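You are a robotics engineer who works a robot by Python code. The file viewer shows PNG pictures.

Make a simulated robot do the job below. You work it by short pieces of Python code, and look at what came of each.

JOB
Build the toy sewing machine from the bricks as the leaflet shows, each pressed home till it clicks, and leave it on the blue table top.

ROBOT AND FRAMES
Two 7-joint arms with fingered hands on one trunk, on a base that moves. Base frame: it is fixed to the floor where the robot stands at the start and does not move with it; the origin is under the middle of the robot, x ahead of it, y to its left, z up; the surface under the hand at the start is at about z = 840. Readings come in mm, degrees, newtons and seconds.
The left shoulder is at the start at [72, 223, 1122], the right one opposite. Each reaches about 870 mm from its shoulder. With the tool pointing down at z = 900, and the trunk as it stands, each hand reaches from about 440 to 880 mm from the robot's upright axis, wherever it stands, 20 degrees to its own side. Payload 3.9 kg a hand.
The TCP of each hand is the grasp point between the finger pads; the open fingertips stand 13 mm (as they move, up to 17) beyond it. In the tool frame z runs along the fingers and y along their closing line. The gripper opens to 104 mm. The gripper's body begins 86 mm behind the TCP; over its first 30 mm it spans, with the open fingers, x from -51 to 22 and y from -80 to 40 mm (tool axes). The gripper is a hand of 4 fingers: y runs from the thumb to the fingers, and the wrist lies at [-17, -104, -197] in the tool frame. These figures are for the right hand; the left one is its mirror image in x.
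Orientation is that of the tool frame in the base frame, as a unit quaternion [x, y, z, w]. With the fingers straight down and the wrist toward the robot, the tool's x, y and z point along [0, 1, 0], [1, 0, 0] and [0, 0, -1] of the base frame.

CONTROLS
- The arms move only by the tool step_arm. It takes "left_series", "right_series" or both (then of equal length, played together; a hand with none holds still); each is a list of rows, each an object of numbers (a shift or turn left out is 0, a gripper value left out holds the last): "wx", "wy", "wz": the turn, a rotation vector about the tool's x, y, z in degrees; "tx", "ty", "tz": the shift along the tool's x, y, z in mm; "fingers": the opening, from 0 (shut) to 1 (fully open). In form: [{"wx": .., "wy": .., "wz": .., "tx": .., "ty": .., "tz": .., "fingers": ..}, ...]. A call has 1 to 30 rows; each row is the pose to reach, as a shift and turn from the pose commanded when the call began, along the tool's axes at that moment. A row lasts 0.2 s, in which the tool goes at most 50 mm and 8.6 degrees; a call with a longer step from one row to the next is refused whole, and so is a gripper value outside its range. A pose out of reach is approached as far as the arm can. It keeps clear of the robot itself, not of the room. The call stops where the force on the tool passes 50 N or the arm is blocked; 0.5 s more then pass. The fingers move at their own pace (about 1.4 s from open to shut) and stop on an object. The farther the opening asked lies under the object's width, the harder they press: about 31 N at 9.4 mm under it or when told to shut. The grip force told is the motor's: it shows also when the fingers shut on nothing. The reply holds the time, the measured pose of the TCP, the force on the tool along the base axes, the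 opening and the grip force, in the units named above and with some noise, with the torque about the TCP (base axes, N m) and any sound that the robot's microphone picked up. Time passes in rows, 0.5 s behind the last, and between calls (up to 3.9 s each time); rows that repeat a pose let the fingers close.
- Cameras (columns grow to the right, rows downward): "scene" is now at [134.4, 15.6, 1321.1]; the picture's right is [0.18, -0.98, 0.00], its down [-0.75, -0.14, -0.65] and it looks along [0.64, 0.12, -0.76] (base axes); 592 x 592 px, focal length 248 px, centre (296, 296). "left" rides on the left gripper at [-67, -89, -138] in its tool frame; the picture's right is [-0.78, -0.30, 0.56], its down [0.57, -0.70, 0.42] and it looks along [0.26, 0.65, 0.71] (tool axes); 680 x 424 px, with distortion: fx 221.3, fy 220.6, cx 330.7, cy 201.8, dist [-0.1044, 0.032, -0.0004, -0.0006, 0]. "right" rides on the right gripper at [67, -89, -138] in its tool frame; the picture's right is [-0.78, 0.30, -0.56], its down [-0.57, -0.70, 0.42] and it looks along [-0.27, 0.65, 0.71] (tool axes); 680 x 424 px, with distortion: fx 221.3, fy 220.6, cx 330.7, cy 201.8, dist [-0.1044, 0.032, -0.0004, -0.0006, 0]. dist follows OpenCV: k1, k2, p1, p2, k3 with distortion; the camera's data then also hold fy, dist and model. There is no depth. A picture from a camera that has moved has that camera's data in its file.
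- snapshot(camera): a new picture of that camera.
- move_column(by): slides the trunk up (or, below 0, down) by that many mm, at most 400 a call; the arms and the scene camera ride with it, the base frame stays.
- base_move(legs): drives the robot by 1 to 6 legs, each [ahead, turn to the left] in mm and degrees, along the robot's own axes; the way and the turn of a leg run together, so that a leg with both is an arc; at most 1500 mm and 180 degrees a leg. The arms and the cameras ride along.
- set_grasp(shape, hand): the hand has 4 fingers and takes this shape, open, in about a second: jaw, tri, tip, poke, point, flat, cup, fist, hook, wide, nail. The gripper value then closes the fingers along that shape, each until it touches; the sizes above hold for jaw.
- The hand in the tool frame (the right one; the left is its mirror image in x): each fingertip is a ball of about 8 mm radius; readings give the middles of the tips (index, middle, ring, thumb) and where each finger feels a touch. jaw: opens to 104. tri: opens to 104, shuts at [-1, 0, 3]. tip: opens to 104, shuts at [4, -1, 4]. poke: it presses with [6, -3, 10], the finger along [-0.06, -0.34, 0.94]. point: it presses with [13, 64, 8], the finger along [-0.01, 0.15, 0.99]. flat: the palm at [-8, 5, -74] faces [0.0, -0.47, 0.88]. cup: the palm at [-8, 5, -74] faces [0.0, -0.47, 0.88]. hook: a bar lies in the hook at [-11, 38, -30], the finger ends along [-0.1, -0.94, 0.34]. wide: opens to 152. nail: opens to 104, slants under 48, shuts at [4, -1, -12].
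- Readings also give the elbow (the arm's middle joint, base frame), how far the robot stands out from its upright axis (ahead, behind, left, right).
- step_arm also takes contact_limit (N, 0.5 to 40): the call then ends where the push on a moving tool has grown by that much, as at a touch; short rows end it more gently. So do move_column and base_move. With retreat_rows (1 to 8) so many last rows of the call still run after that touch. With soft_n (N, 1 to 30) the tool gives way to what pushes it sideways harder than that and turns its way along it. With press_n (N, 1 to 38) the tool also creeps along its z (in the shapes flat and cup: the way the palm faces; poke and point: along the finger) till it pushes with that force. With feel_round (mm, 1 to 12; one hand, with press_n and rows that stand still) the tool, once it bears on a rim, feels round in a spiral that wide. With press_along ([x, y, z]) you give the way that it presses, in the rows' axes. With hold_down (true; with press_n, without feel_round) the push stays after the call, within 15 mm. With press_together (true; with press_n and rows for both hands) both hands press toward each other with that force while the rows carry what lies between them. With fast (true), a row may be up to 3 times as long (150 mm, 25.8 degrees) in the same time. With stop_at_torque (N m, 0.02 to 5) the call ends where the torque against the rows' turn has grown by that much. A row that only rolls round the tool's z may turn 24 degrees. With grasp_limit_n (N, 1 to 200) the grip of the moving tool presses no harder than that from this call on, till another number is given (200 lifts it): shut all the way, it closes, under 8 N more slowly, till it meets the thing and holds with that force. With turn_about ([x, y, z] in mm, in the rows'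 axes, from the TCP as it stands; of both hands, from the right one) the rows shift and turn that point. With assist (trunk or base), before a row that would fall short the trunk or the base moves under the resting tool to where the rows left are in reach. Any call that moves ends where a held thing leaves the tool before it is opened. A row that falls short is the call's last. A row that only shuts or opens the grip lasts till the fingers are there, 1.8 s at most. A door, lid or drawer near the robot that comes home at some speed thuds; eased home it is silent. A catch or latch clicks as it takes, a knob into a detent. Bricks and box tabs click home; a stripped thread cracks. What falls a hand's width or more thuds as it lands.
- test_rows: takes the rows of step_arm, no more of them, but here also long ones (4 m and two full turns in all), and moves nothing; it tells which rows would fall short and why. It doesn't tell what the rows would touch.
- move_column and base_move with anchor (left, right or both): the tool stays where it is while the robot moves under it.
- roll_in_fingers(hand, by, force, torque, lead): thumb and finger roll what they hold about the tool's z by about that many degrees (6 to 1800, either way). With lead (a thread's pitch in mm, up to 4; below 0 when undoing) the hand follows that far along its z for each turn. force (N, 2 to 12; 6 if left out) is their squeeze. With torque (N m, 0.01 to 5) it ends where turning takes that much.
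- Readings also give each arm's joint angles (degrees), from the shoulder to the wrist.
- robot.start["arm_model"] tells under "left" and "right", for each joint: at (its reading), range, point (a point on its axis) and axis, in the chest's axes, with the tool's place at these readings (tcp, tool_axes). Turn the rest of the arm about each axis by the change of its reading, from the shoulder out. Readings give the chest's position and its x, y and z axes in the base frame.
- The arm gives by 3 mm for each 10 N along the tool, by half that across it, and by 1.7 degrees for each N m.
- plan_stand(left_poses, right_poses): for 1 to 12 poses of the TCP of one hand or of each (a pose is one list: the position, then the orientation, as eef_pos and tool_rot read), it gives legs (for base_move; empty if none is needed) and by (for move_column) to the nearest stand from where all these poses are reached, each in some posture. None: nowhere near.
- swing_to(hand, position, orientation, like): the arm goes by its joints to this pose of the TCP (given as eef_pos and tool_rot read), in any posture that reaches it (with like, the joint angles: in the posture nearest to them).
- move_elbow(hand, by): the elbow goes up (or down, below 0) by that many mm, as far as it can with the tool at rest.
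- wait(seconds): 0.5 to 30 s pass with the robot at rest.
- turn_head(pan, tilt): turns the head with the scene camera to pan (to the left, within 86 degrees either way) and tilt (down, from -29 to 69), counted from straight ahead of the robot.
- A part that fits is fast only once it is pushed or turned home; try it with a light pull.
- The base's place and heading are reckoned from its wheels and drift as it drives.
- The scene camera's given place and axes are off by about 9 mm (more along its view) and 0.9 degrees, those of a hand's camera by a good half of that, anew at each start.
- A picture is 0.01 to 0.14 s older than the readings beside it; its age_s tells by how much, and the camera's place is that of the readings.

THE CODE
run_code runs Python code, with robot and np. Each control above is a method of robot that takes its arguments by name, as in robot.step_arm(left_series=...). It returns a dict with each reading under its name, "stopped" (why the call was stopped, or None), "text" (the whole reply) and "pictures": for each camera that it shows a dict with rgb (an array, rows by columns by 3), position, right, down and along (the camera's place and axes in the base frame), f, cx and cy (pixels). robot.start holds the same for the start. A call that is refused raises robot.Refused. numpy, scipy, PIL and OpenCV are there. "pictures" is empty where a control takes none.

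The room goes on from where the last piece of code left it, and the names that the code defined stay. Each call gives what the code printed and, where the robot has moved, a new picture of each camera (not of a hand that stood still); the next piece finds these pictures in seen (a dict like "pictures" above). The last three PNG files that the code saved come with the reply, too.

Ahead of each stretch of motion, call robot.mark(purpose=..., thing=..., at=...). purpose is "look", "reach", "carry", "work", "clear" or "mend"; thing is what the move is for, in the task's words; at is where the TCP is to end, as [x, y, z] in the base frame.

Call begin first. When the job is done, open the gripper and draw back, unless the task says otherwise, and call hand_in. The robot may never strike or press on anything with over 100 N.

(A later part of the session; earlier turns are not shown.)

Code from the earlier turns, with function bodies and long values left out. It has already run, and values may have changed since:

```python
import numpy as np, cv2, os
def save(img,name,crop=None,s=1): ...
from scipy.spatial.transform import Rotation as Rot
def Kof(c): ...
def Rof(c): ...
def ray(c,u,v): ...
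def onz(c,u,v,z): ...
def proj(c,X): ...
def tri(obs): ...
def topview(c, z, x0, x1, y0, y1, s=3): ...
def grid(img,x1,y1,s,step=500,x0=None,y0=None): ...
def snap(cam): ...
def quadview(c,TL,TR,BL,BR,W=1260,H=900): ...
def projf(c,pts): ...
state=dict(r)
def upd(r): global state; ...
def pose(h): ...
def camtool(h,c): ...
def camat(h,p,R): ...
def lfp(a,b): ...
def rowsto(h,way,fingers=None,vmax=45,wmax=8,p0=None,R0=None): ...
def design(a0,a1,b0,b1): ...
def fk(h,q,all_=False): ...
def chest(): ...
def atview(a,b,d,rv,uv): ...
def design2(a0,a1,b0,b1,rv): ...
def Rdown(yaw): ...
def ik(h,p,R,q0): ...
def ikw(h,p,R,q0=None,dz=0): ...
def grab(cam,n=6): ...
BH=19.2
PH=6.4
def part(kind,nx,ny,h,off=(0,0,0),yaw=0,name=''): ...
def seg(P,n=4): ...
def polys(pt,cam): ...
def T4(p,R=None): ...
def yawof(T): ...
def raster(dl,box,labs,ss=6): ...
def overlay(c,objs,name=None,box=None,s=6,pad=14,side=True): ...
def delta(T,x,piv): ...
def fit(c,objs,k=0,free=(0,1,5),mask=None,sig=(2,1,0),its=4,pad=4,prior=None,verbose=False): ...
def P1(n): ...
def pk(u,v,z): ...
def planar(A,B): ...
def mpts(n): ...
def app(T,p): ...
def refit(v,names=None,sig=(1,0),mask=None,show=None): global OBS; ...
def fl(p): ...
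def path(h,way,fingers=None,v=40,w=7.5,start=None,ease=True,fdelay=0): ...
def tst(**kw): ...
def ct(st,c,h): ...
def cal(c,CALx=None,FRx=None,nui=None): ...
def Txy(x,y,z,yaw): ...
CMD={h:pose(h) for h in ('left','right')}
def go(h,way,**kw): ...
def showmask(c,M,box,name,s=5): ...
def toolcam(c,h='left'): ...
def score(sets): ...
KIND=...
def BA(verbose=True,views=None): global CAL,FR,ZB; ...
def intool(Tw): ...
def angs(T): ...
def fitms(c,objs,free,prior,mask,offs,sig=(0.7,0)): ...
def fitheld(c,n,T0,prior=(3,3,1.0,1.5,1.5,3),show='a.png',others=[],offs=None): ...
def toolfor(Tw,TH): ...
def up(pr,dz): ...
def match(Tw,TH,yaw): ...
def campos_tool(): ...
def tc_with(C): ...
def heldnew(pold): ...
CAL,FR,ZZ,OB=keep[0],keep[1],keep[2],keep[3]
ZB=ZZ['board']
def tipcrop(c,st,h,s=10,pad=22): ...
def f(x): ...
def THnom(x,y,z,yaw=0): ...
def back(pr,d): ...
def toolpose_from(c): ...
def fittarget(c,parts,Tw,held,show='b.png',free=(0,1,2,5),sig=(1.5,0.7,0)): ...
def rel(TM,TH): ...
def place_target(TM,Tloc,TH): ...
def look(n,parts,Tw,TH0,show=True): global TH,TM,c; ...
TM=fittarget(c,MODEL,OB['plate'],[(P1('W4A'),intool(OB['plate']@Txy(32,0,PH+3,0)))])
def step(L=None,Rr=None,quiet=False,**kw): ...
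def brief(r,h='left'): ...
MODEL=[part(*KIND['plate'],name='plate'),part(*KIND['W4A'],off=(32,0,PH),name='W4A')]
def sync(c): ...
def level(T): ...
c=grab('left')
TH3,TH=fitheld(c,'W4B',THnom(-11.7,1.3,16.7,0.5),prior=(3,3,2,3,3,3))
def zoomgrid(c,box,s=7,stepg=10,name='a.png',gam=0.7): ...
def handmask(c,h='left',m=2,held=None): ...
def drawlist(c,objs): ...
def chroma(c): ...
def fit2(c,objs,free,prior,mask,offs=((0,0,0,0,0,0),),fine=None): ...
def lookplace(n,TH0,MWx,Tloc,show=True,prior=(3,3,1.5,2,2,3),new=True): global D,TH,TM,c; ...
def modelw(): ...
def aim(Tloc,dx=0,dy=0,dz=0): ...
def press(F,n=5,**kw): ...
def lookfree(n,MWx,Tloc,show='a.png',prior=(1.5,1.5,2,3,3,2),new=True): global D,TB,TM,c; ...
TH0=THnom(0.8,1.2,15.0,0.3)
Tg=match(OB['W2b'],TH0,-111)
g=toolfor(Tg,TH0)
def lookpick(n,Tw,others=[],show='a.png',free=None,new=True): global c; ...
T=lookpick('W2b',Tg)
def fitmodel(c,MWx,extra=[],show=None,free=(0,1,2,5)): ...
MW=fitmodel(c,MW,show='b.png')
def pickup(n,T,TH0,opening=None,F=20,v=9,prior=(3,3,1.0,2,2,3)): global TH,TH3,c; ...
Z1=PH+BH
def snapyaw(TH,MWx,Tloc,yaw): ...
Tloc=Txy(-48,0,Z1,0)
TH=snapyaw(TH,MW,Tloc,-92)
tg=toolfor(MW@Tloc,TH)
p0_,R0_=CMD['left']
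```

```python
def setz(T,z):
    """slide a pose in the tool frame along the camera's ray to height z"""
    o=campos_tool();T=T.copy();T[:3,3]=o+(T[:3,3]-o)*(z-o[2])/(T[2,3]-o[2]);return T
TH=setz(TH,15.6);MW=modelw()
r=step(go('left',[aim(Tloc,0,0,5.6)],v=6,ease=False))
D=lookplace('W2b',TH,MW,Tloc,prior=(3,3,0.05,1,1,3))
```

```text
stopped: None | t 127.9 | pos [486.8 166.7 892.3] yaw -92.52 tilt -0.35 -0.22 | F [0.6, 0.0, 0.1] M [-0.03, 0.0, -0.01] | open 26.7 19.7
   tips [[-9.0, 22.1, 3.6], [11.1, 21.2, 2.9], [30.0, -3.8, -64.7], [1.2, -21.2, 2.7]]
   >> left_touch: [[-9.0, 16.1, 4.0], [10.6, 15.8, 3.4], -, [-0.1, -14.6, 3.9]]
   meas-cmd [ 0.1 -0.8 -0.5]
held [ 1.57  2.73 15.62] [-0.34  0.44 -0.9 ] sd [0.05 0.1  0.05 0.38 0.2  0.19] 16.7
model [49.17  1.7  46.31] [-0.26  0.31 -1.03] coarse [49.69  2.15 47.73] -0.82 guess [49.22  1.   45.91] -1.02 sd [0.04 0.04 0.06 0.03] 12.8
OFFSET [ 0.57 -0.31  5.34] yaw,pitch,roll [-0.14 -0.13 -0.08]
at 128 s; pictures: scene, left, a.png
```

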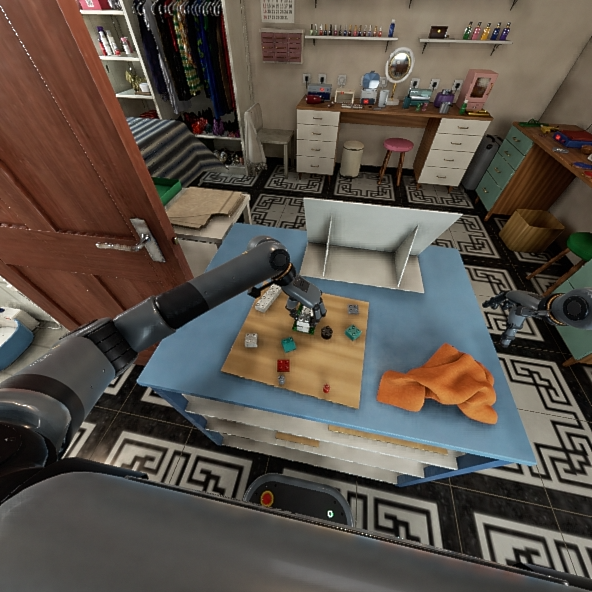

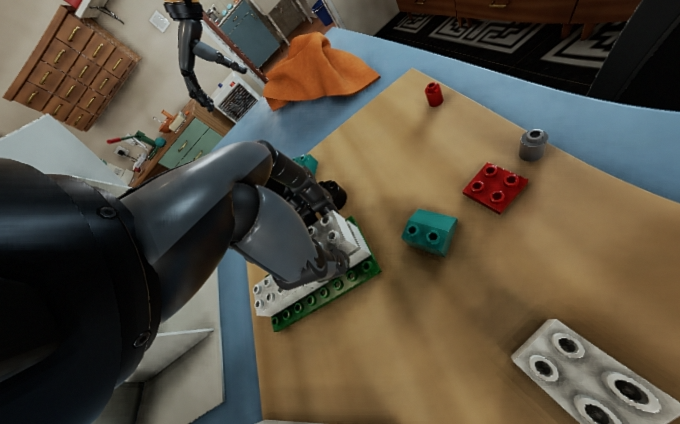

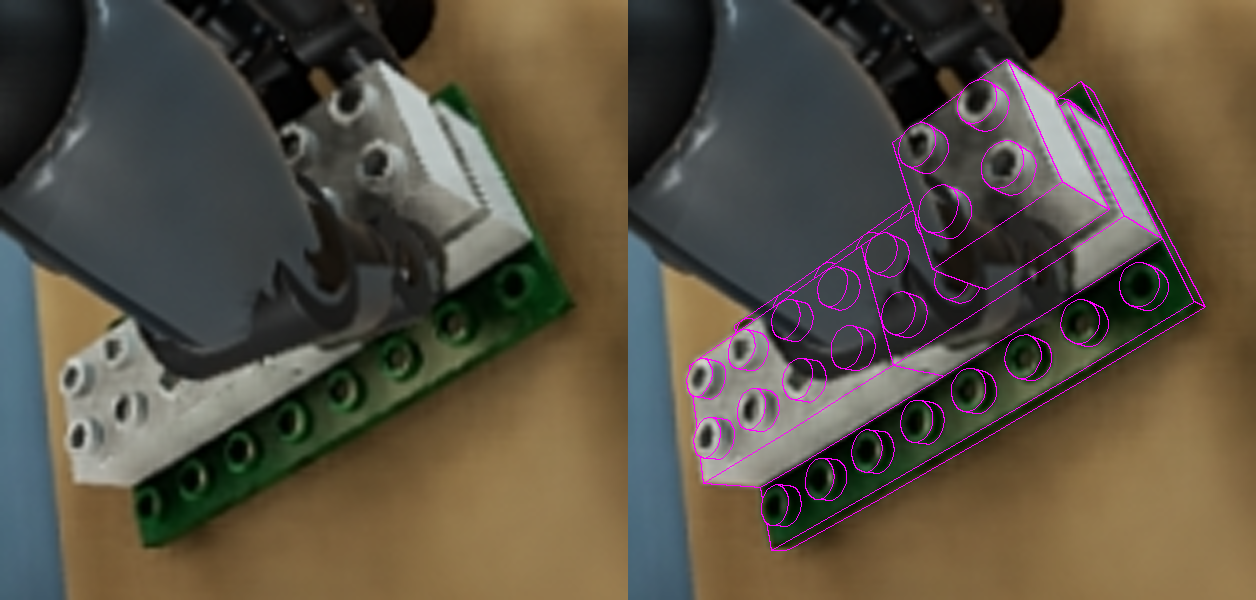

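```python
MW=modelw()
robot.mark(purpose="work",thing="press the first white 2x2 home",at=fl(aim(Tloc)[0]))
r=press(22,6)
D=lookplace('W2b',TH,MW,Tloc,prior=(3,3,0.3,1,1,3))
```

```text
stopped: None | t 129.3 | pos [486.1 165.4 884.8] yaw -92.64 tilt 0.23 0.11 | F [-1.7, 2.8, 20.8] M [0.05, -0.01, -0.01] | open 27.8 19.6
   tips [[-10.0, 21.0, 2.8], [11.1, 20.2, 3.0], [30.0, -3.8, -64.7], [1.2, -21.2, 2.7]]
   >> left_mean force: [-0.49, 1.44, 11.92]
   >> left_touch: [[-9.0, 15.4, 2.6], [11.3, 14.6, 3.0], -, [-0.4, -16.2, 2.1]]
   >> heard: click
   meas-cmd [-0.9 -1.3 11.2]
held [ 1.71  2.73 15.84] [ 1.15 -1.12 -0.9 ] sd [0.09 0.21 0.19 0.47 0.3  0.26] 15.4
model [48.88  0.16 39.01] [ 0.11 -0.23 -1.3 ] coarse [49.7   0.85 41.01] -1.2 guess [48.87 -0.52 38.88] -1.06 sd [0.04 0.04 0.06 0.03] 13.5
OFFSET [ 0.69 -1.46 -2.61] yaw,pitch,roll [-0.39  0.88  1.05]
at 129 s; pictures: scene, left, a.png
```

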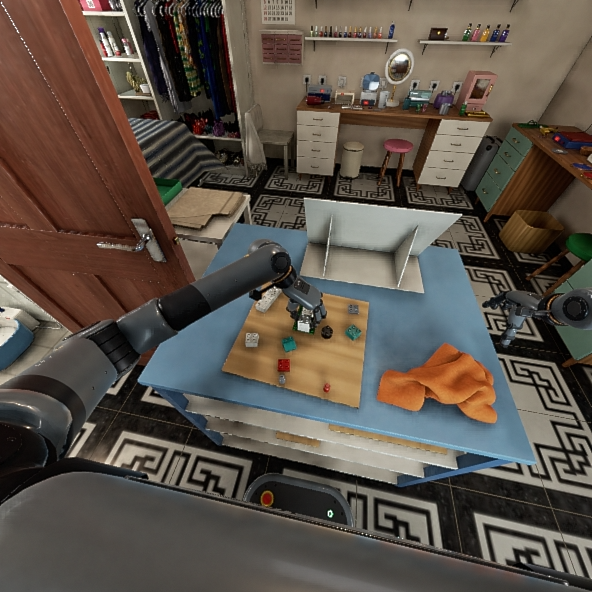

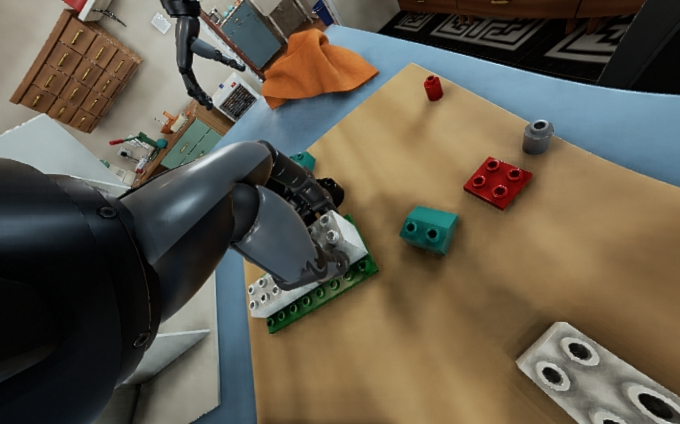

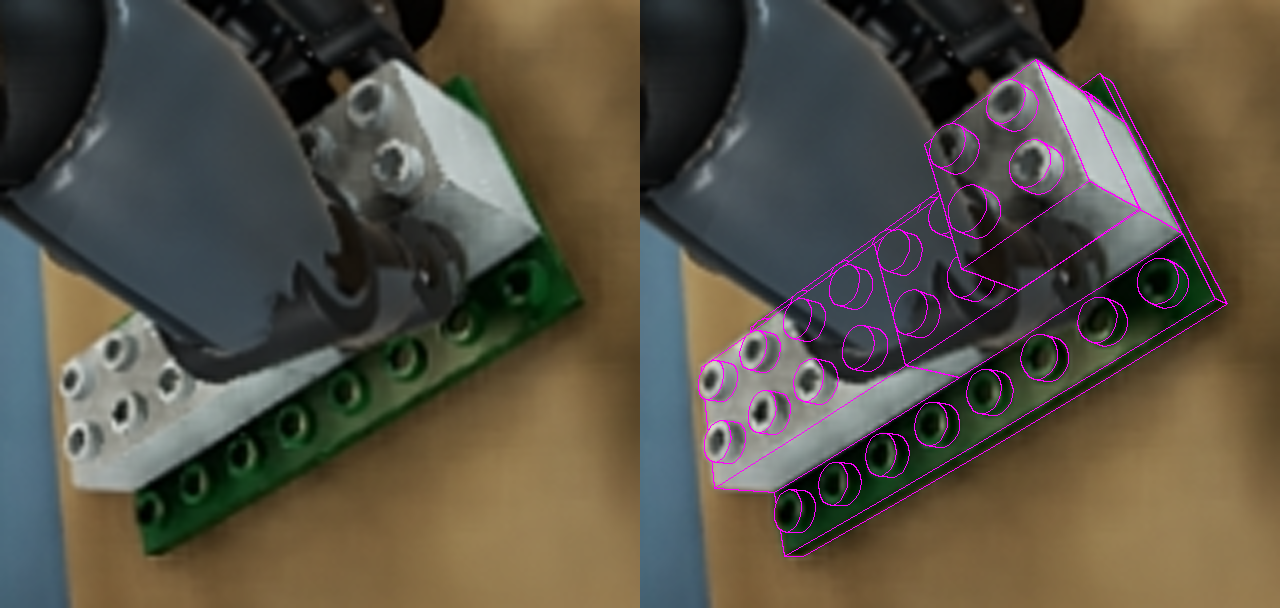

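```python
MODEL.append(part(*KIND['W2b'],off=(-48,0,Z1),name='W2b'))
robot.mark(purpose="carry",thing="the started sewing machine to the blue table top",at=[496,-118,880])
p0_,R0_=CMD['left']
r=step(go('left',[(p0_+[0,0,18],R0_),(p0_+[0,-3,52],R0_)],v=12),grasp_limit_n=25)
c=grab('left');c['mask']=handmask(c,held=(P1('W2b'),TH));tc=toolcam(c);sync(c)
TM,i2=fit2(tc,[(MODEL,TM)],(0,1,2,3,4,5),(3,3,2,3,3,2),c['mask']);print(TM[:3,3],angs(TM),i2['rms'])
overlay(tc,[(MODEL,TM)],'a.png');
```

```text
stopped: None | t 130.7 | pos [486.  163.8 925. ] yaw -92.64 tilt -0.35 -0.22 | F [0.1, -0.3, -1.2] M [0.01, 0.02, 0.0] | open 25.7 25.2
   tips [[-8.7, 20.8, 3.8], [11.4, 20.4, 4.0], [30.0, -3.8, -64.7], [1.1, -20.3, 1.8]]
   >> left_touch: [[-9.3, 16.6, 3.7], [10.6, 16.4, 3.7], -, [0.7, -15.9, 3.2]]
   meas-cmd [-1.   0.1 -0.6]
[47.5  0.9 41.4] [-0.  -2.8 -0.2] 15.696113668023989
at 131 s; pictures: scene, left, a.png
```

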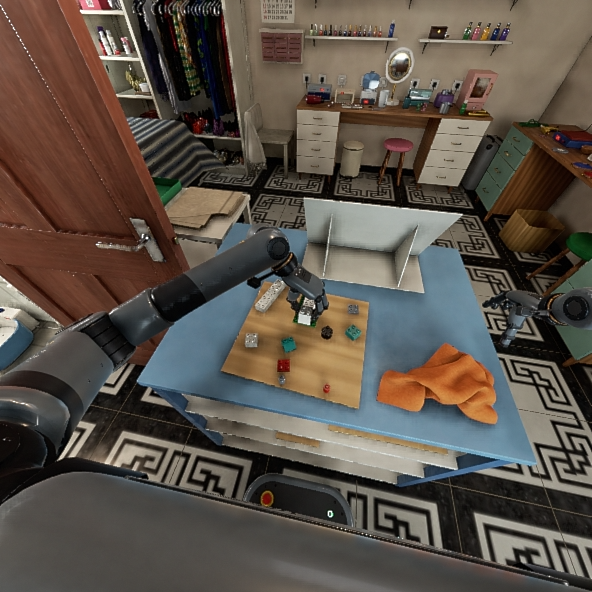

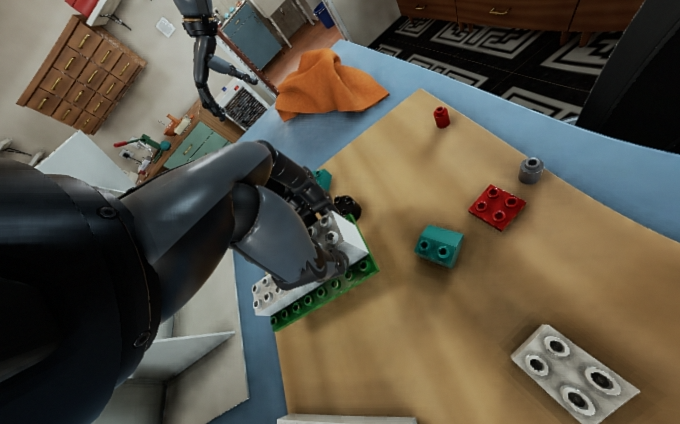

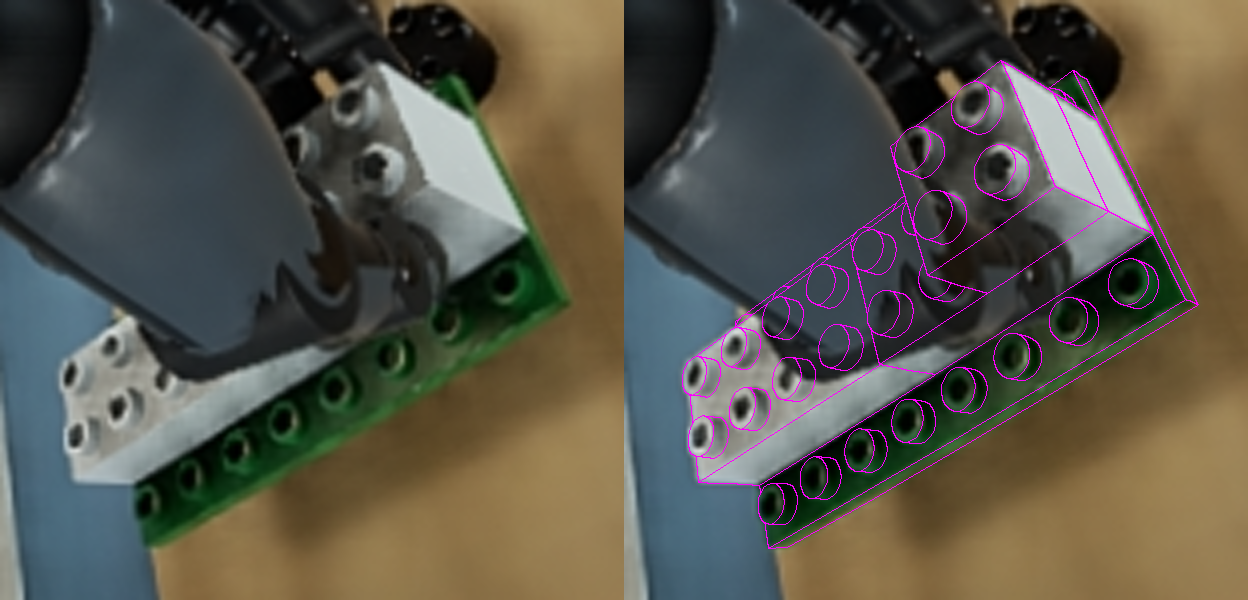

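```python
Ms=Txy(535,-90,840.5,35);g=toolfor(Ms,THnom(48.9,0.8,39.5,-0.3));print(g[0])
p0_,R0_=CMD['left'];pr,Rr_=CMD['right']
r=step(go('left',[(p0_+[0,-25,14],R0_),((493,-60,938),Rdown(-62)),up(g,40),up(g,14)],v=36),go('right',[(pr+[-50,0,55],Rr_)],v=12))
r=step(go('left',[up(g,-5)],v=3,ease=False),contact_limit=3)
```

```text
[ 494.3 -117.2  880. ]
stopped: None | t 133.3 | pos [ 494.3 -117.9  894.6] yaw -54.98 tilt -0.03 0.11 | F [0.6, 0.3, -0.7] M [-0.03, -0.02, 0.01] | open 25.0 25.0
   tips [[-8.7, 20.8, 3.8], [11.4, 20.4, 4.0], [30.0, -3.8, -64.7], [0.2, -20.9, 3.1]]
   >> left_touch: [[-8.9, 15.9, 4.2], [10.9, 15.4, 3.4], -, [0.0, -14.1, 2.7]]
   meas-cmd [-0.  -0.7  0.6]
stopped: None | t 133.3 | pos [ 515.3 -327.   977.3] yaw 0.16 tilt 0.16 -0.16 | F [0.4, -0.3, 0.8] M [0.02, -0.01, 0.01] | open 103.7 0.0
   tips [[11.9, 57.9, 2.7], [-10.9, 60.0, 3.9], [-34.9, 60.3, -0.3], [-0.1, -59.7, 1.1]]
   >> left_touch: [[-8.9, 15.9, 4.2], [10.9, 15.4, 3.4], -, [0.0, -14.1, 2.7]]
   meas-cmd [ 0.3 -2.  -2.7]
stopped: stopped in row 7 (left hand): the force on the tool changed by as much as was asked; the commanded pose now lies on the row's line, as far along as the tool got | t 135.5 | pos [ 494.7 -116.3  879.2] yaw -54.98 tilt 0.11 0.03 | F [-0.4, 0.3, 2.1] M [0.0, -0.02, 0.04] | open 25.2 24.8
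   tips [[-8.7, 20.8, 3.8], [10.6, 21.7, 3.4], [30.0, -3.8, -64.7], [0.2, -20.9, 3.1]]
   >> left_touch: [[-9.3, 16.0, 3.8], [10.8, 16.8, 2.4], -, [0.2, -15.9, 2.8]]
   >> stopped in row 7 (left hand): the force on the tool changed by as much as was asked; the commanded pose now lies on the row's line, as far along as the tool got
   meas-cmd [0. 0. 0.]
at 136 s; pictures: scene, right, left
```

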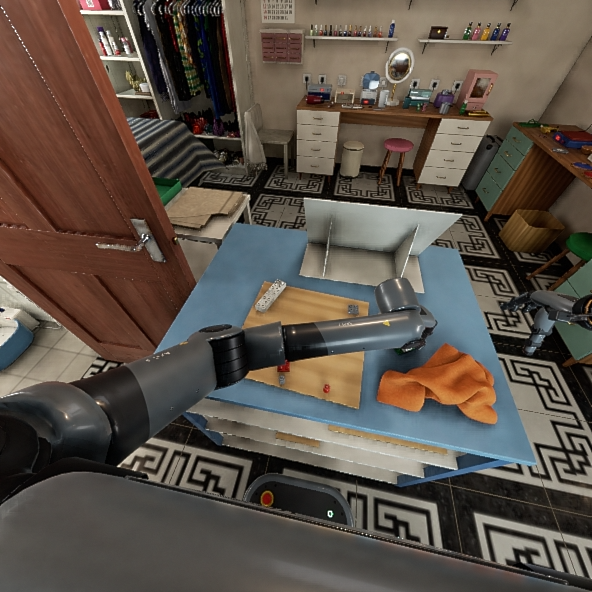

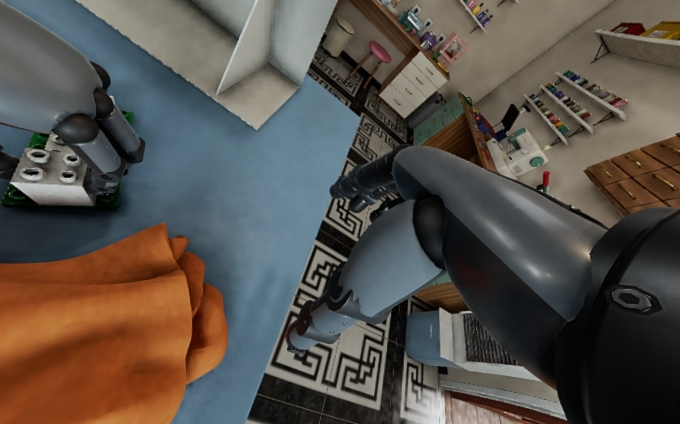

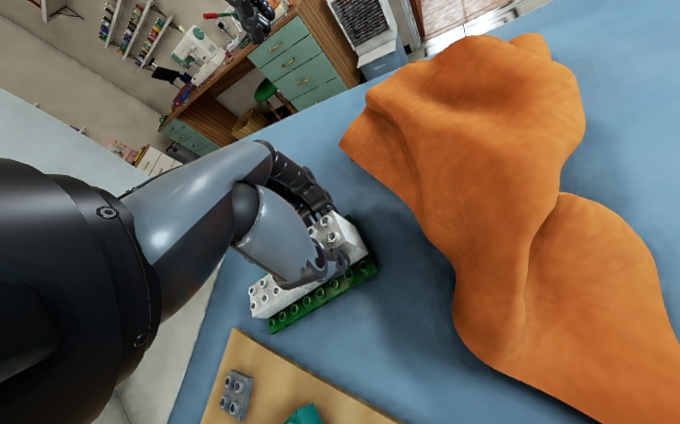

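```python
c=grab('left');c['mask']=handmask(c);sync(c)
MW=fitmodel(c,Ms,show='b.png')
tc=toolcam(c);T0=np.linalg.inv(T4(*CMD['left']))@OB['gplate']
T,info=fitms(tc,[(P1('gplate'),T0)],(0,1,2,5),(5,5,2,1,1,3),c['mask'],[(a,b,0,0,0,0) for a in(-3,0,3) for b in(-3,0,3)],sig=(1,0));Tw=T4(*CMD['left'])@T;print('gplate',Tw[:3,3],yawof(Tw),OB['gplate'][:3,3])
cr=grab('right');save(cr['rgb'],'a.png',(0,60,200,240),6)
robot.mark(purpose="clear",thing="the started sewing machine",at=[505,-105,925])
p0_,R0_=CMD['left']
rows=[dict(fingers=44/104),dict(fingers=44/104)]+go('left',[(p0_+[0,0,30],R0_),(p0_+[20,30,48],Rdown(-62))],v=25,fingers=44/104)
r=step(rows)
robot.mark(purpose="reach",thing="grey 2x2 plate",at=[590,30,850])
r=upd(robot.set_grasp(shape='nail',hand='left'));brief(r)
```

```text
model world [534.7 -88.5 838.4] [36.6  0.1 -0.1] 12.4
gplate [586.7  33.3 845.8] 7.061342302685273 [588.2  30.7 845.4]
stopped: None | t 138.2 | pos [515.7 -85.5 925.7] yaw -62.12 tilt -0.42 0.25 | F [0.3, -0.5, -0.6] M [-0.01, 0.0, -0.03] | open 44.1 0.0
   tips [[-9.5, 29.4, 3.9], [10.5, 30.0, 3.9], [29.6, -6.8, -53.2], [-0.2, -30.9, 3.6]]
   meas-cmd [ 1.2  1.  -0.9]
stopped: None | t 139.1 | pos [515.6 -85.4 925.4] yaw -62.23 tilt -0.42 0.25 | F [-0.2, 0.3, -0.1] M [0.02, 0.0, 0.01] | open 91.2 0.1
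   tips [[-11.8, 56.6, 2.9], [11.8, -3.8, -42.0], [29.6, -6.8, -53.2], [0.2, -58.8, 0.4]]
at 139 s; pictures: scene, left, b.png, a.png
```

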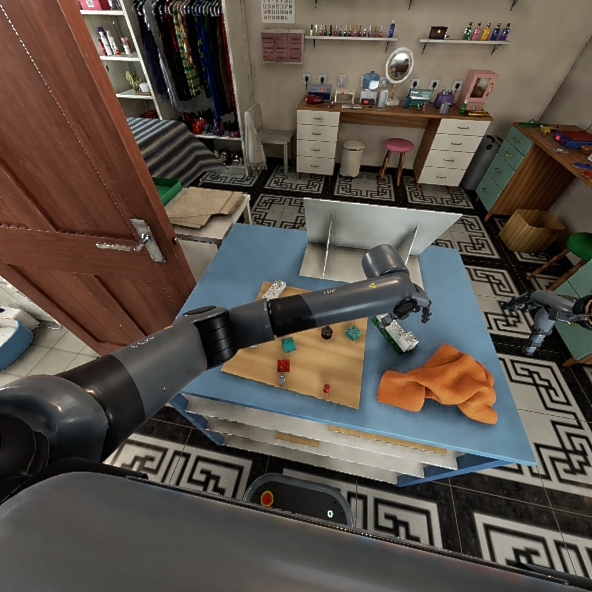

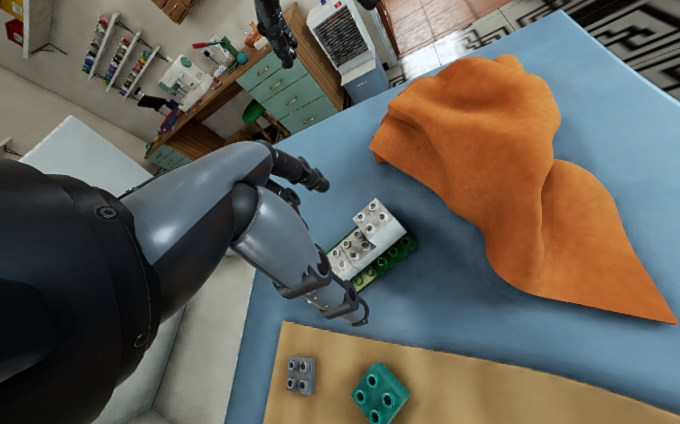

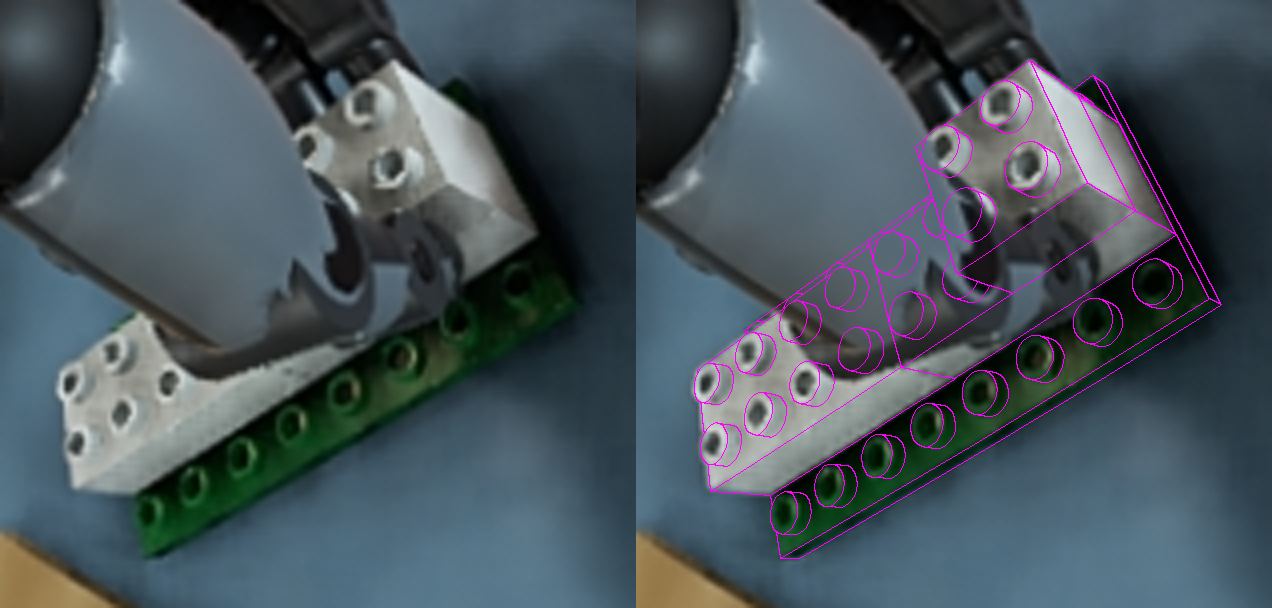

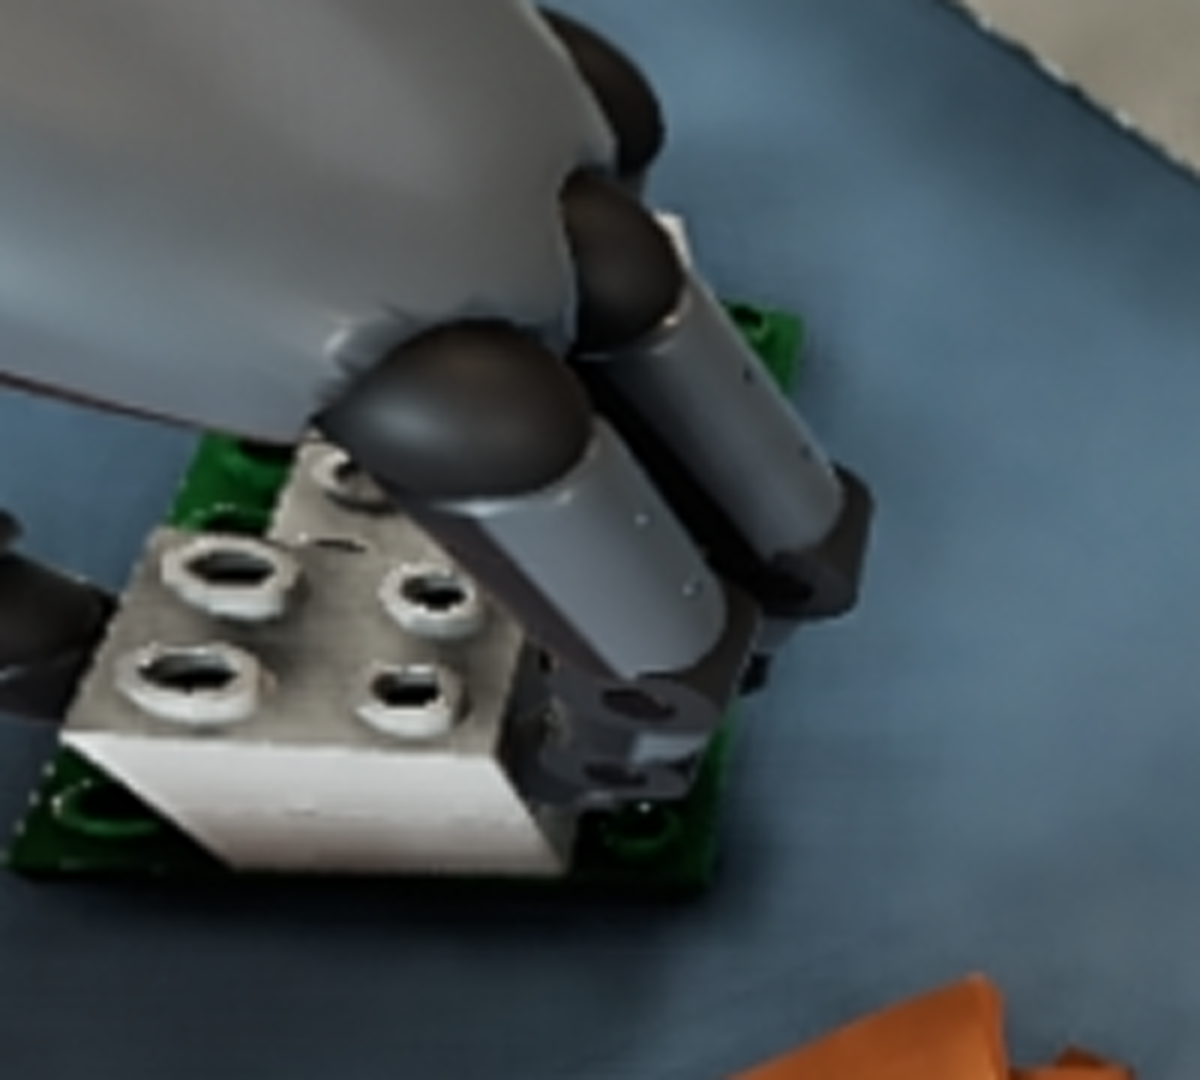

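```python
OB['gplate']=Txy(587.3,32,ZB,7)
R=Rdown(-83);p=np.array([587.3,32,876])-R.apply([-4.5,0,0])
r=step(go('left',[((p[0]-8,p[1]-12,905),Rdown(-80)),(p,R)],v=26,fingers=42/104))
c=grab('left');zoomgrid(c,(250,150,410,310),7)
cr=grab('right')
```

```text
stopped: None | t 143.4 | pos [589.9  32.4 875.7] yaw -83.12 tilt -0.13 0.22 | F [0.5, 0.2, -0.2] M [0.0, 0.0, 0.06] | open 41.8 0.2
   tips [[-9.6, 28.4, -11.9], [11.2, -2.9, -46.0], [29.6, -6.8, -53.2], [-0.2, -29.1, -13.2]]
   meas-cmd [-1.9 -0.1 -0.3]
at 143 s; pictures: scene, left, a.png
```

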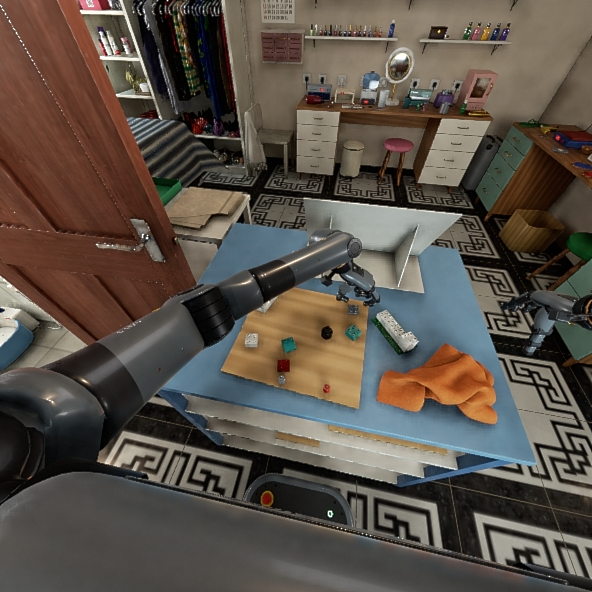

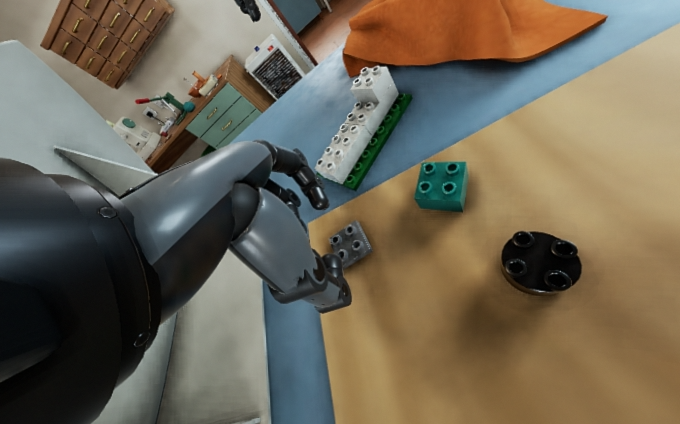

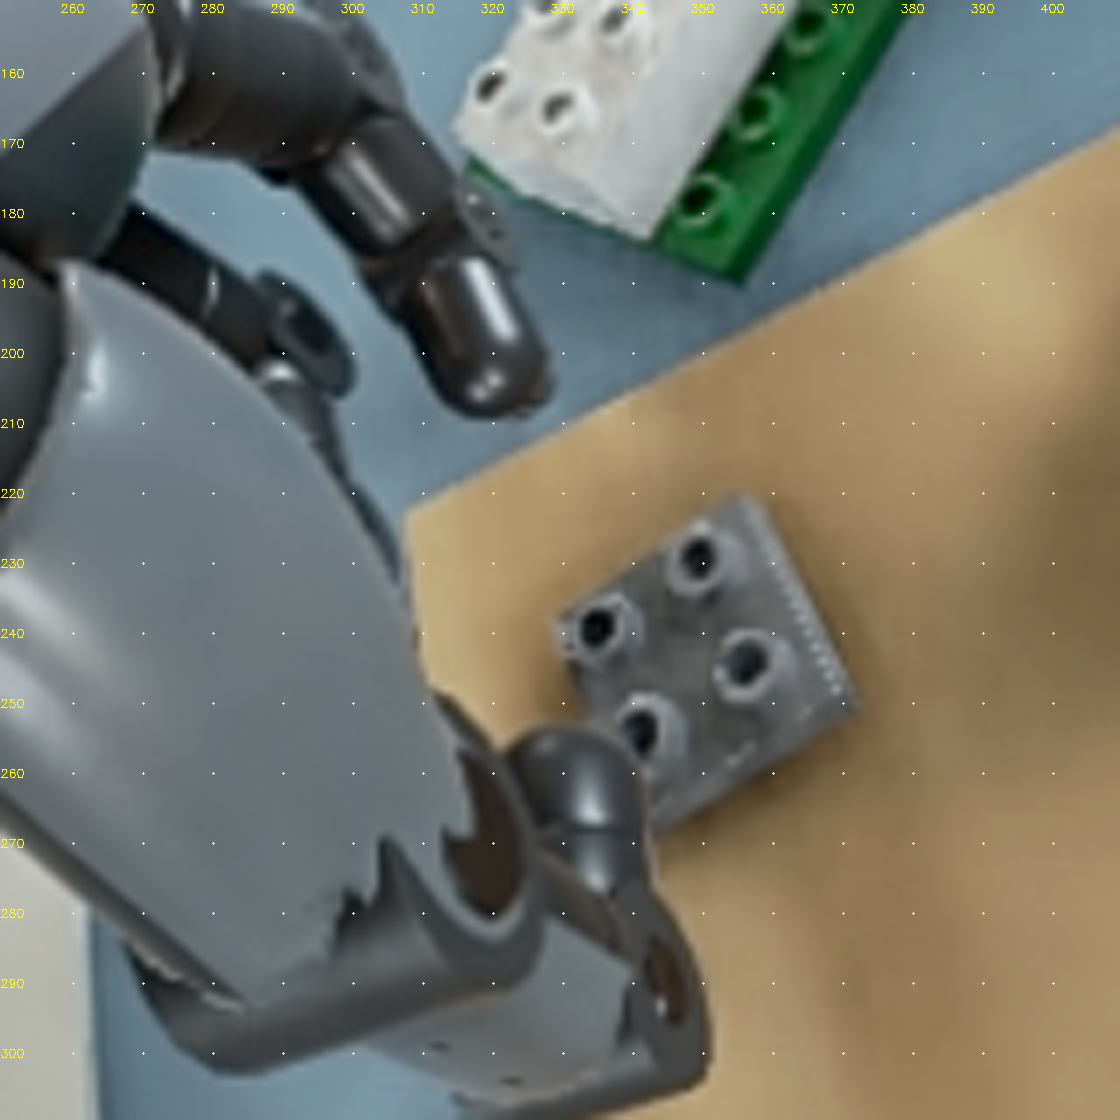

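```python
NTH=np.array([(260,187,0),(285,200,.1),(298,215,.2),(308,232,.4),(312,248,.6),(321,257,.8),(327,253,1),(337,254,1),(342,262,1),(343,276,.9),(351,290,.8),(351,303,.8),(340,310,.8),(315,310,.7),(303,299,.6),(283,303,.5),(272,297,.5),(262,275,.4),(250,262,.3),(230,247,0)],float)
NIX=np.array([(265,140,0),(300,148,.4),(310,167,.6),(322,180,.8),(324,190,.9),(329,204,1),(325,209,1),(316,209,1),(310,202,1),(300,187,.8),(291,176,.5),(272,170,0)],float)
_handmask=handmask
def handmask(c,h='left',m=2,held=None):
    if state['left_shape']!='nail' or state['left_fingertips'][3][2]>-6: return _handmask(c,h,m,held)
    tc=toolcam(c,h);tips=np.array(state[h+'_fingertips'],float);uv=projf(tc,tips);ref=projf(tc,[[-9.6,28.4,-11.9],[-0.2,-29.1,-13.2]])
    M=np.zeros(c['rgb'].shape[:2],np.uint8);k=np.ones((2*m+1,2*m+1),np.uint8)
    cv2.fillPoly(M,[np.round(NIX[:,:2]+NIX[:,2:]*(uv[0]-ref[0])).astype(np.int32)],1)
    cv2.fillPoly(M,[np.array([(262,175),(287,187),(300,200),(299,218),(262,200)])],1)
    cv2.fillPoly(M,[np.round(NTH[:,:2]+NTH[:,2:]*(uv[3]-ref[1])).astype(np.int32)],1)
    cv2.fillPoly(M,[np.array([[0,150],[150,165],[260,138],[280,160],[262,230],[228,250],[160,330],[90,424],[0,424]])],1)
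    return cv2.dilate(M,k)>0
T=lookpick('gplate',OB['gplate'],new=False)
def planez(c,names,show=None):
    """height of the board in the tool frame at the TCP, from the bricks that lie about"""
    tc=toolcam(c);out=[];L=[]
    for n in names:
        T0=np.linalg.inv(T4(*CMD['left']))@OB[n]
        T_,info=fitms(tc,[(P1(n),T0)],(0,1,2,5),(5,5,4,1,1,3),c['mask'],[(a,b,0,0,0,0) for a,b in((0,0),(-3,0),(3,0),(0,3),(0,-3))],sig=(1,0))
        W=T4(*CMD['left'])@T_;out.append(W[2,3]);print('  ',n,W[:3,3],round(yawof(W),1),round(info['sd'][2],2));L.append((P1(n),T_))
    if show:overlay(tc,L,show,side=False)
    return out
planez(c,['teal','black'])
MW=fitmodel(c,MW,show='b.png')
print(projf(toolcam(c),np.array(state['left_fingertips'])))
```

```text
pick gplate [-4.31  0.93 32.15] [ 0.18  0.16 -0.27] vs [-3.56 -1.   30.25] [ 0.18  0.16 -0.08] sd [0.09 0.15 0.23 0.21] 11.9
   teal [496.3  25.6 844.3] -37.0 0.11
   black [478.2  98.5 843.9] -45.4 0.07
model world [534.1 -91.3 837.6] [35.9  0.6 -0. ] 13.4
[[318.8 200.1]
 [277.4 229. ]
 [250.8 244.8]
 [329.9 265.8]]
at 143 s; pictures: a.png, b.png
```

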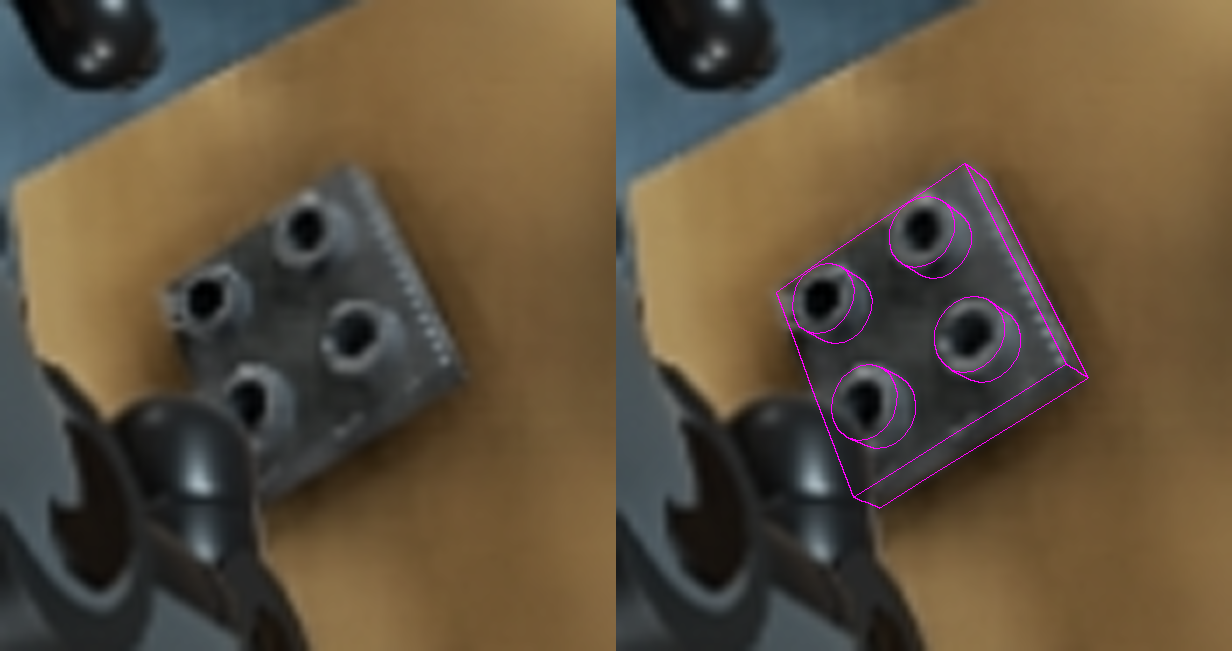

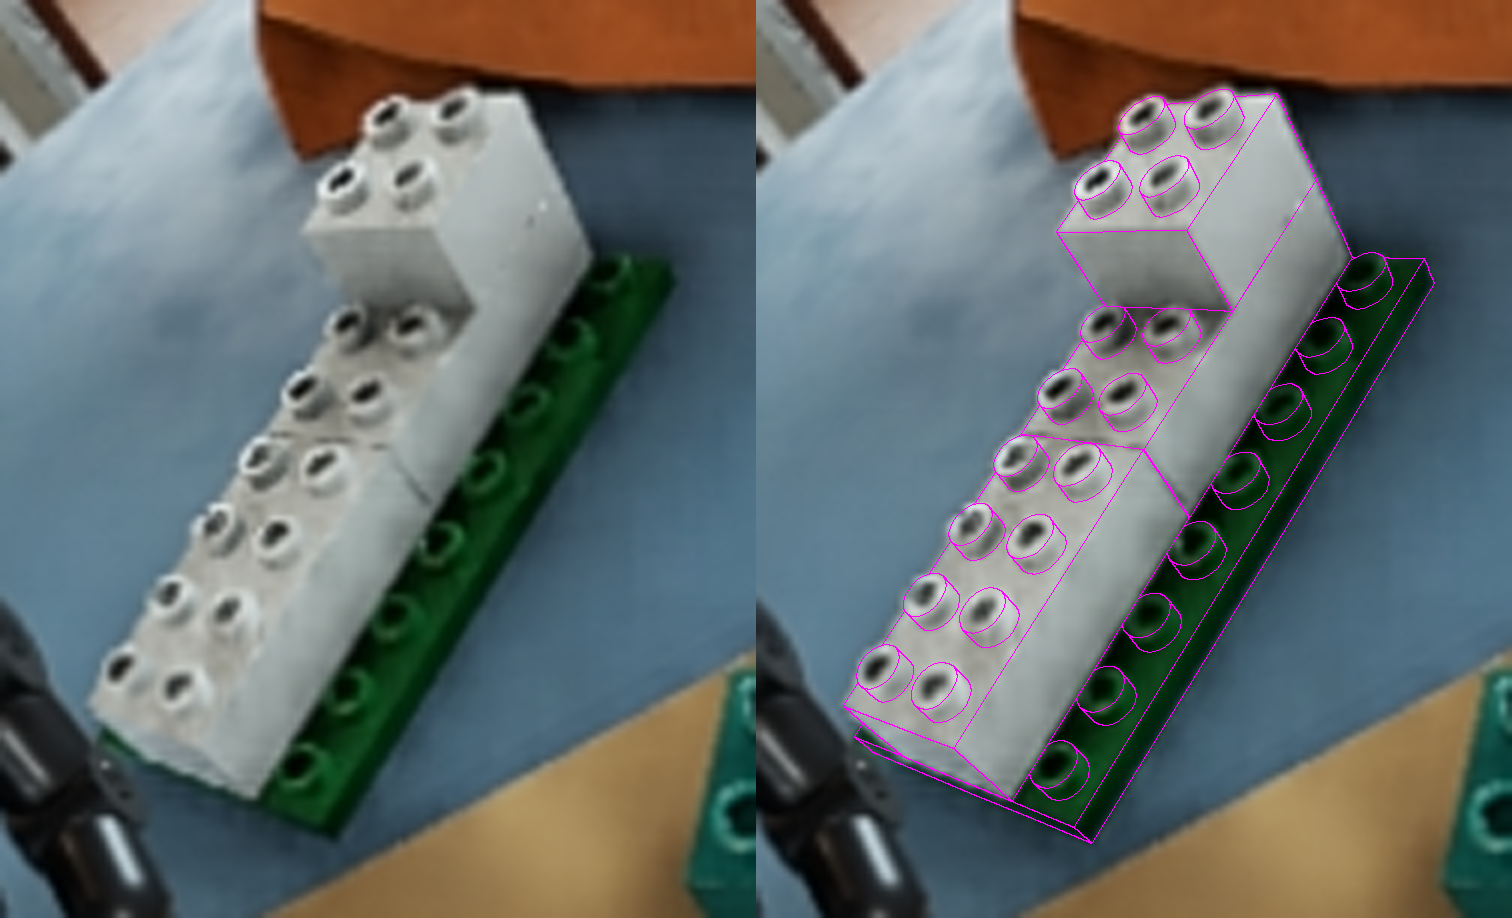

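```python
Tw=level(T4(*CMD['left'])@T)
TH0=THnom(-4.4,0.9,1.5,9.3);g=toolfor(Tw,TH0)
r=step(go('left',[up(g,12),g],v=11))
r=step([dict(tz=0.0)]*6,press_n=3)
T=lookpick('gplate',Tw,show='b.png')
```

```text
stopped: None | t 144.6 | pos [592.   33.5 845.1] yaw -73.45 tilt 0.13 -0.10 | F [0.5, 0.4, 0.3] M [0.01, 0.0, 0.05] | open 41.9 0.2
   tips [[-9.6, 28.4, -11.9], [11.2, -2.9, -46.0], [29.6, -6.8, -53.2], [0.2, -29.2, -12.3]]
   meas-cmd [1.2 1.4 0.1]
stopped: None | t 146.0 | pos [592.3  31.9 843.1] yaw -73.45 tilt 0.23 0.03 | F [-1.3, -0.8, 2.4] M [-0.06, 0.04, 0.0] | open 41.9 0.1
   tips [[-10.0, 27.8, -11.3], [11.2, -2.9, -46.0], [29.6, -6.8, -53.2], [0.2, -29.2, -12.3]]
   >> left_mean force: [-0.15, 0.02, 2.36]
   >> left_touch: [[-14.0, 21.9, -3.6], -, -, -]
   meas-cmd [ 1.5 -0.2  1.3]
pick gplate [-4.48 -0.26 -0.77] [-0.   -0.    9.82] vs [-4.4   0.9  -1.66] [-0.  -0.   9.3] sd [0.1  0.15 0.2  0.23] 13.1
at 146 s; pictures: scene, left, b.png
```

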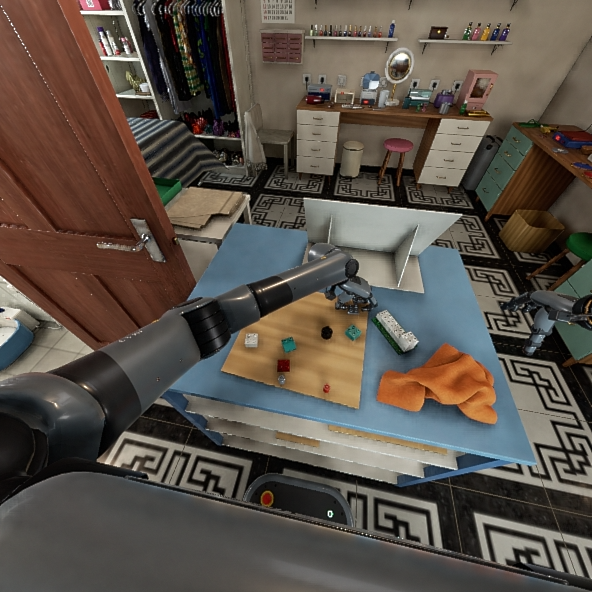

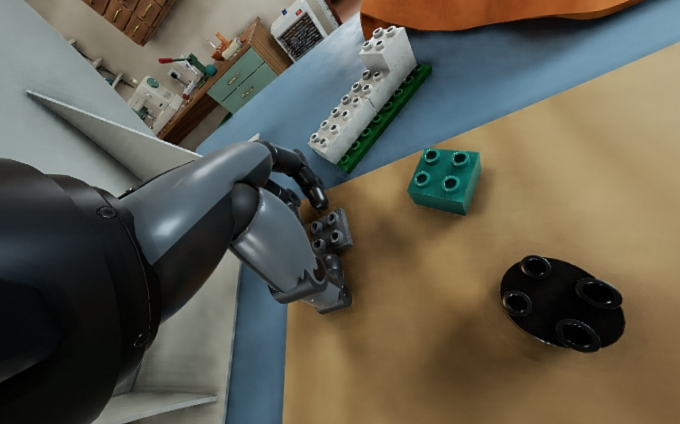

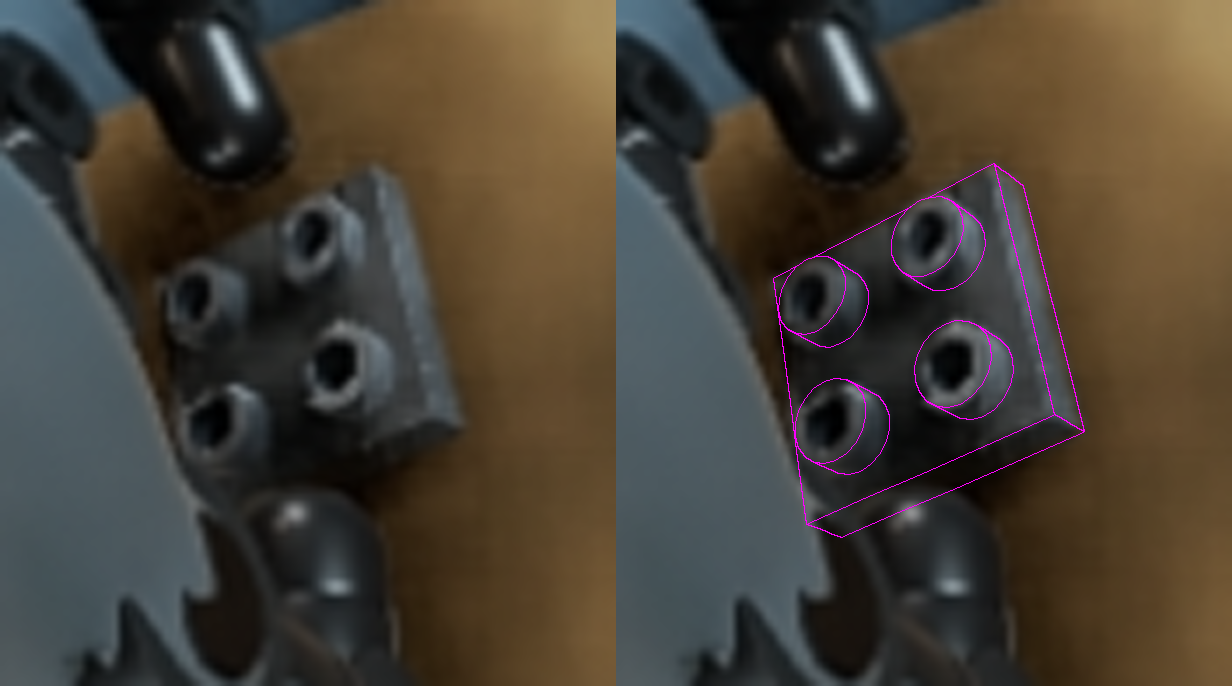

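```python
r=step([dict(fingers=0.0)]*7,press_n=3,grasp_limit_n=5)
c=grab('left');c['mask']=handmask(c)
TH3,TH=fitheld(c,'gplate',THnom(-4.5,0,-1,9.5),prior=(3,3,1,4,4,4))
```

```text
stopped: None | t 148.0 | pos [591.9  32.9 842.7] yaw -73.33 tilt 0.15 -0.21 | F [0.0, 0.8, 3.2] M [0.03, -0.01, 0.02] | open 27.6 4.9
   tips [[-8.7, 19.8, -11.6], [10.7, -3.3, -55.1], [29.4, -5.4, -61.6], [-0.7, -23.6, -12.7]]
   >> left_mean force: [-0.08, 0.02, 3.16]
   >> left_touch: [[-6.4, 15.4, -9.8], -, -, [-1.9, -17.0, -9.8]]
   meas-cmd [1.1 0.8 1.7]
held3 gplate [-4.16  1.44 -1.  ] [0.   0.   9.77] 15.7
held6 gplate [-4.24  1.62 -0.99] [-1.8  -0.51 10.4 ] sd [0.12 0.18 0.23 0.49 0.47 0.28] 15.6
at 148 s; pictures: scene, left, a.png
```

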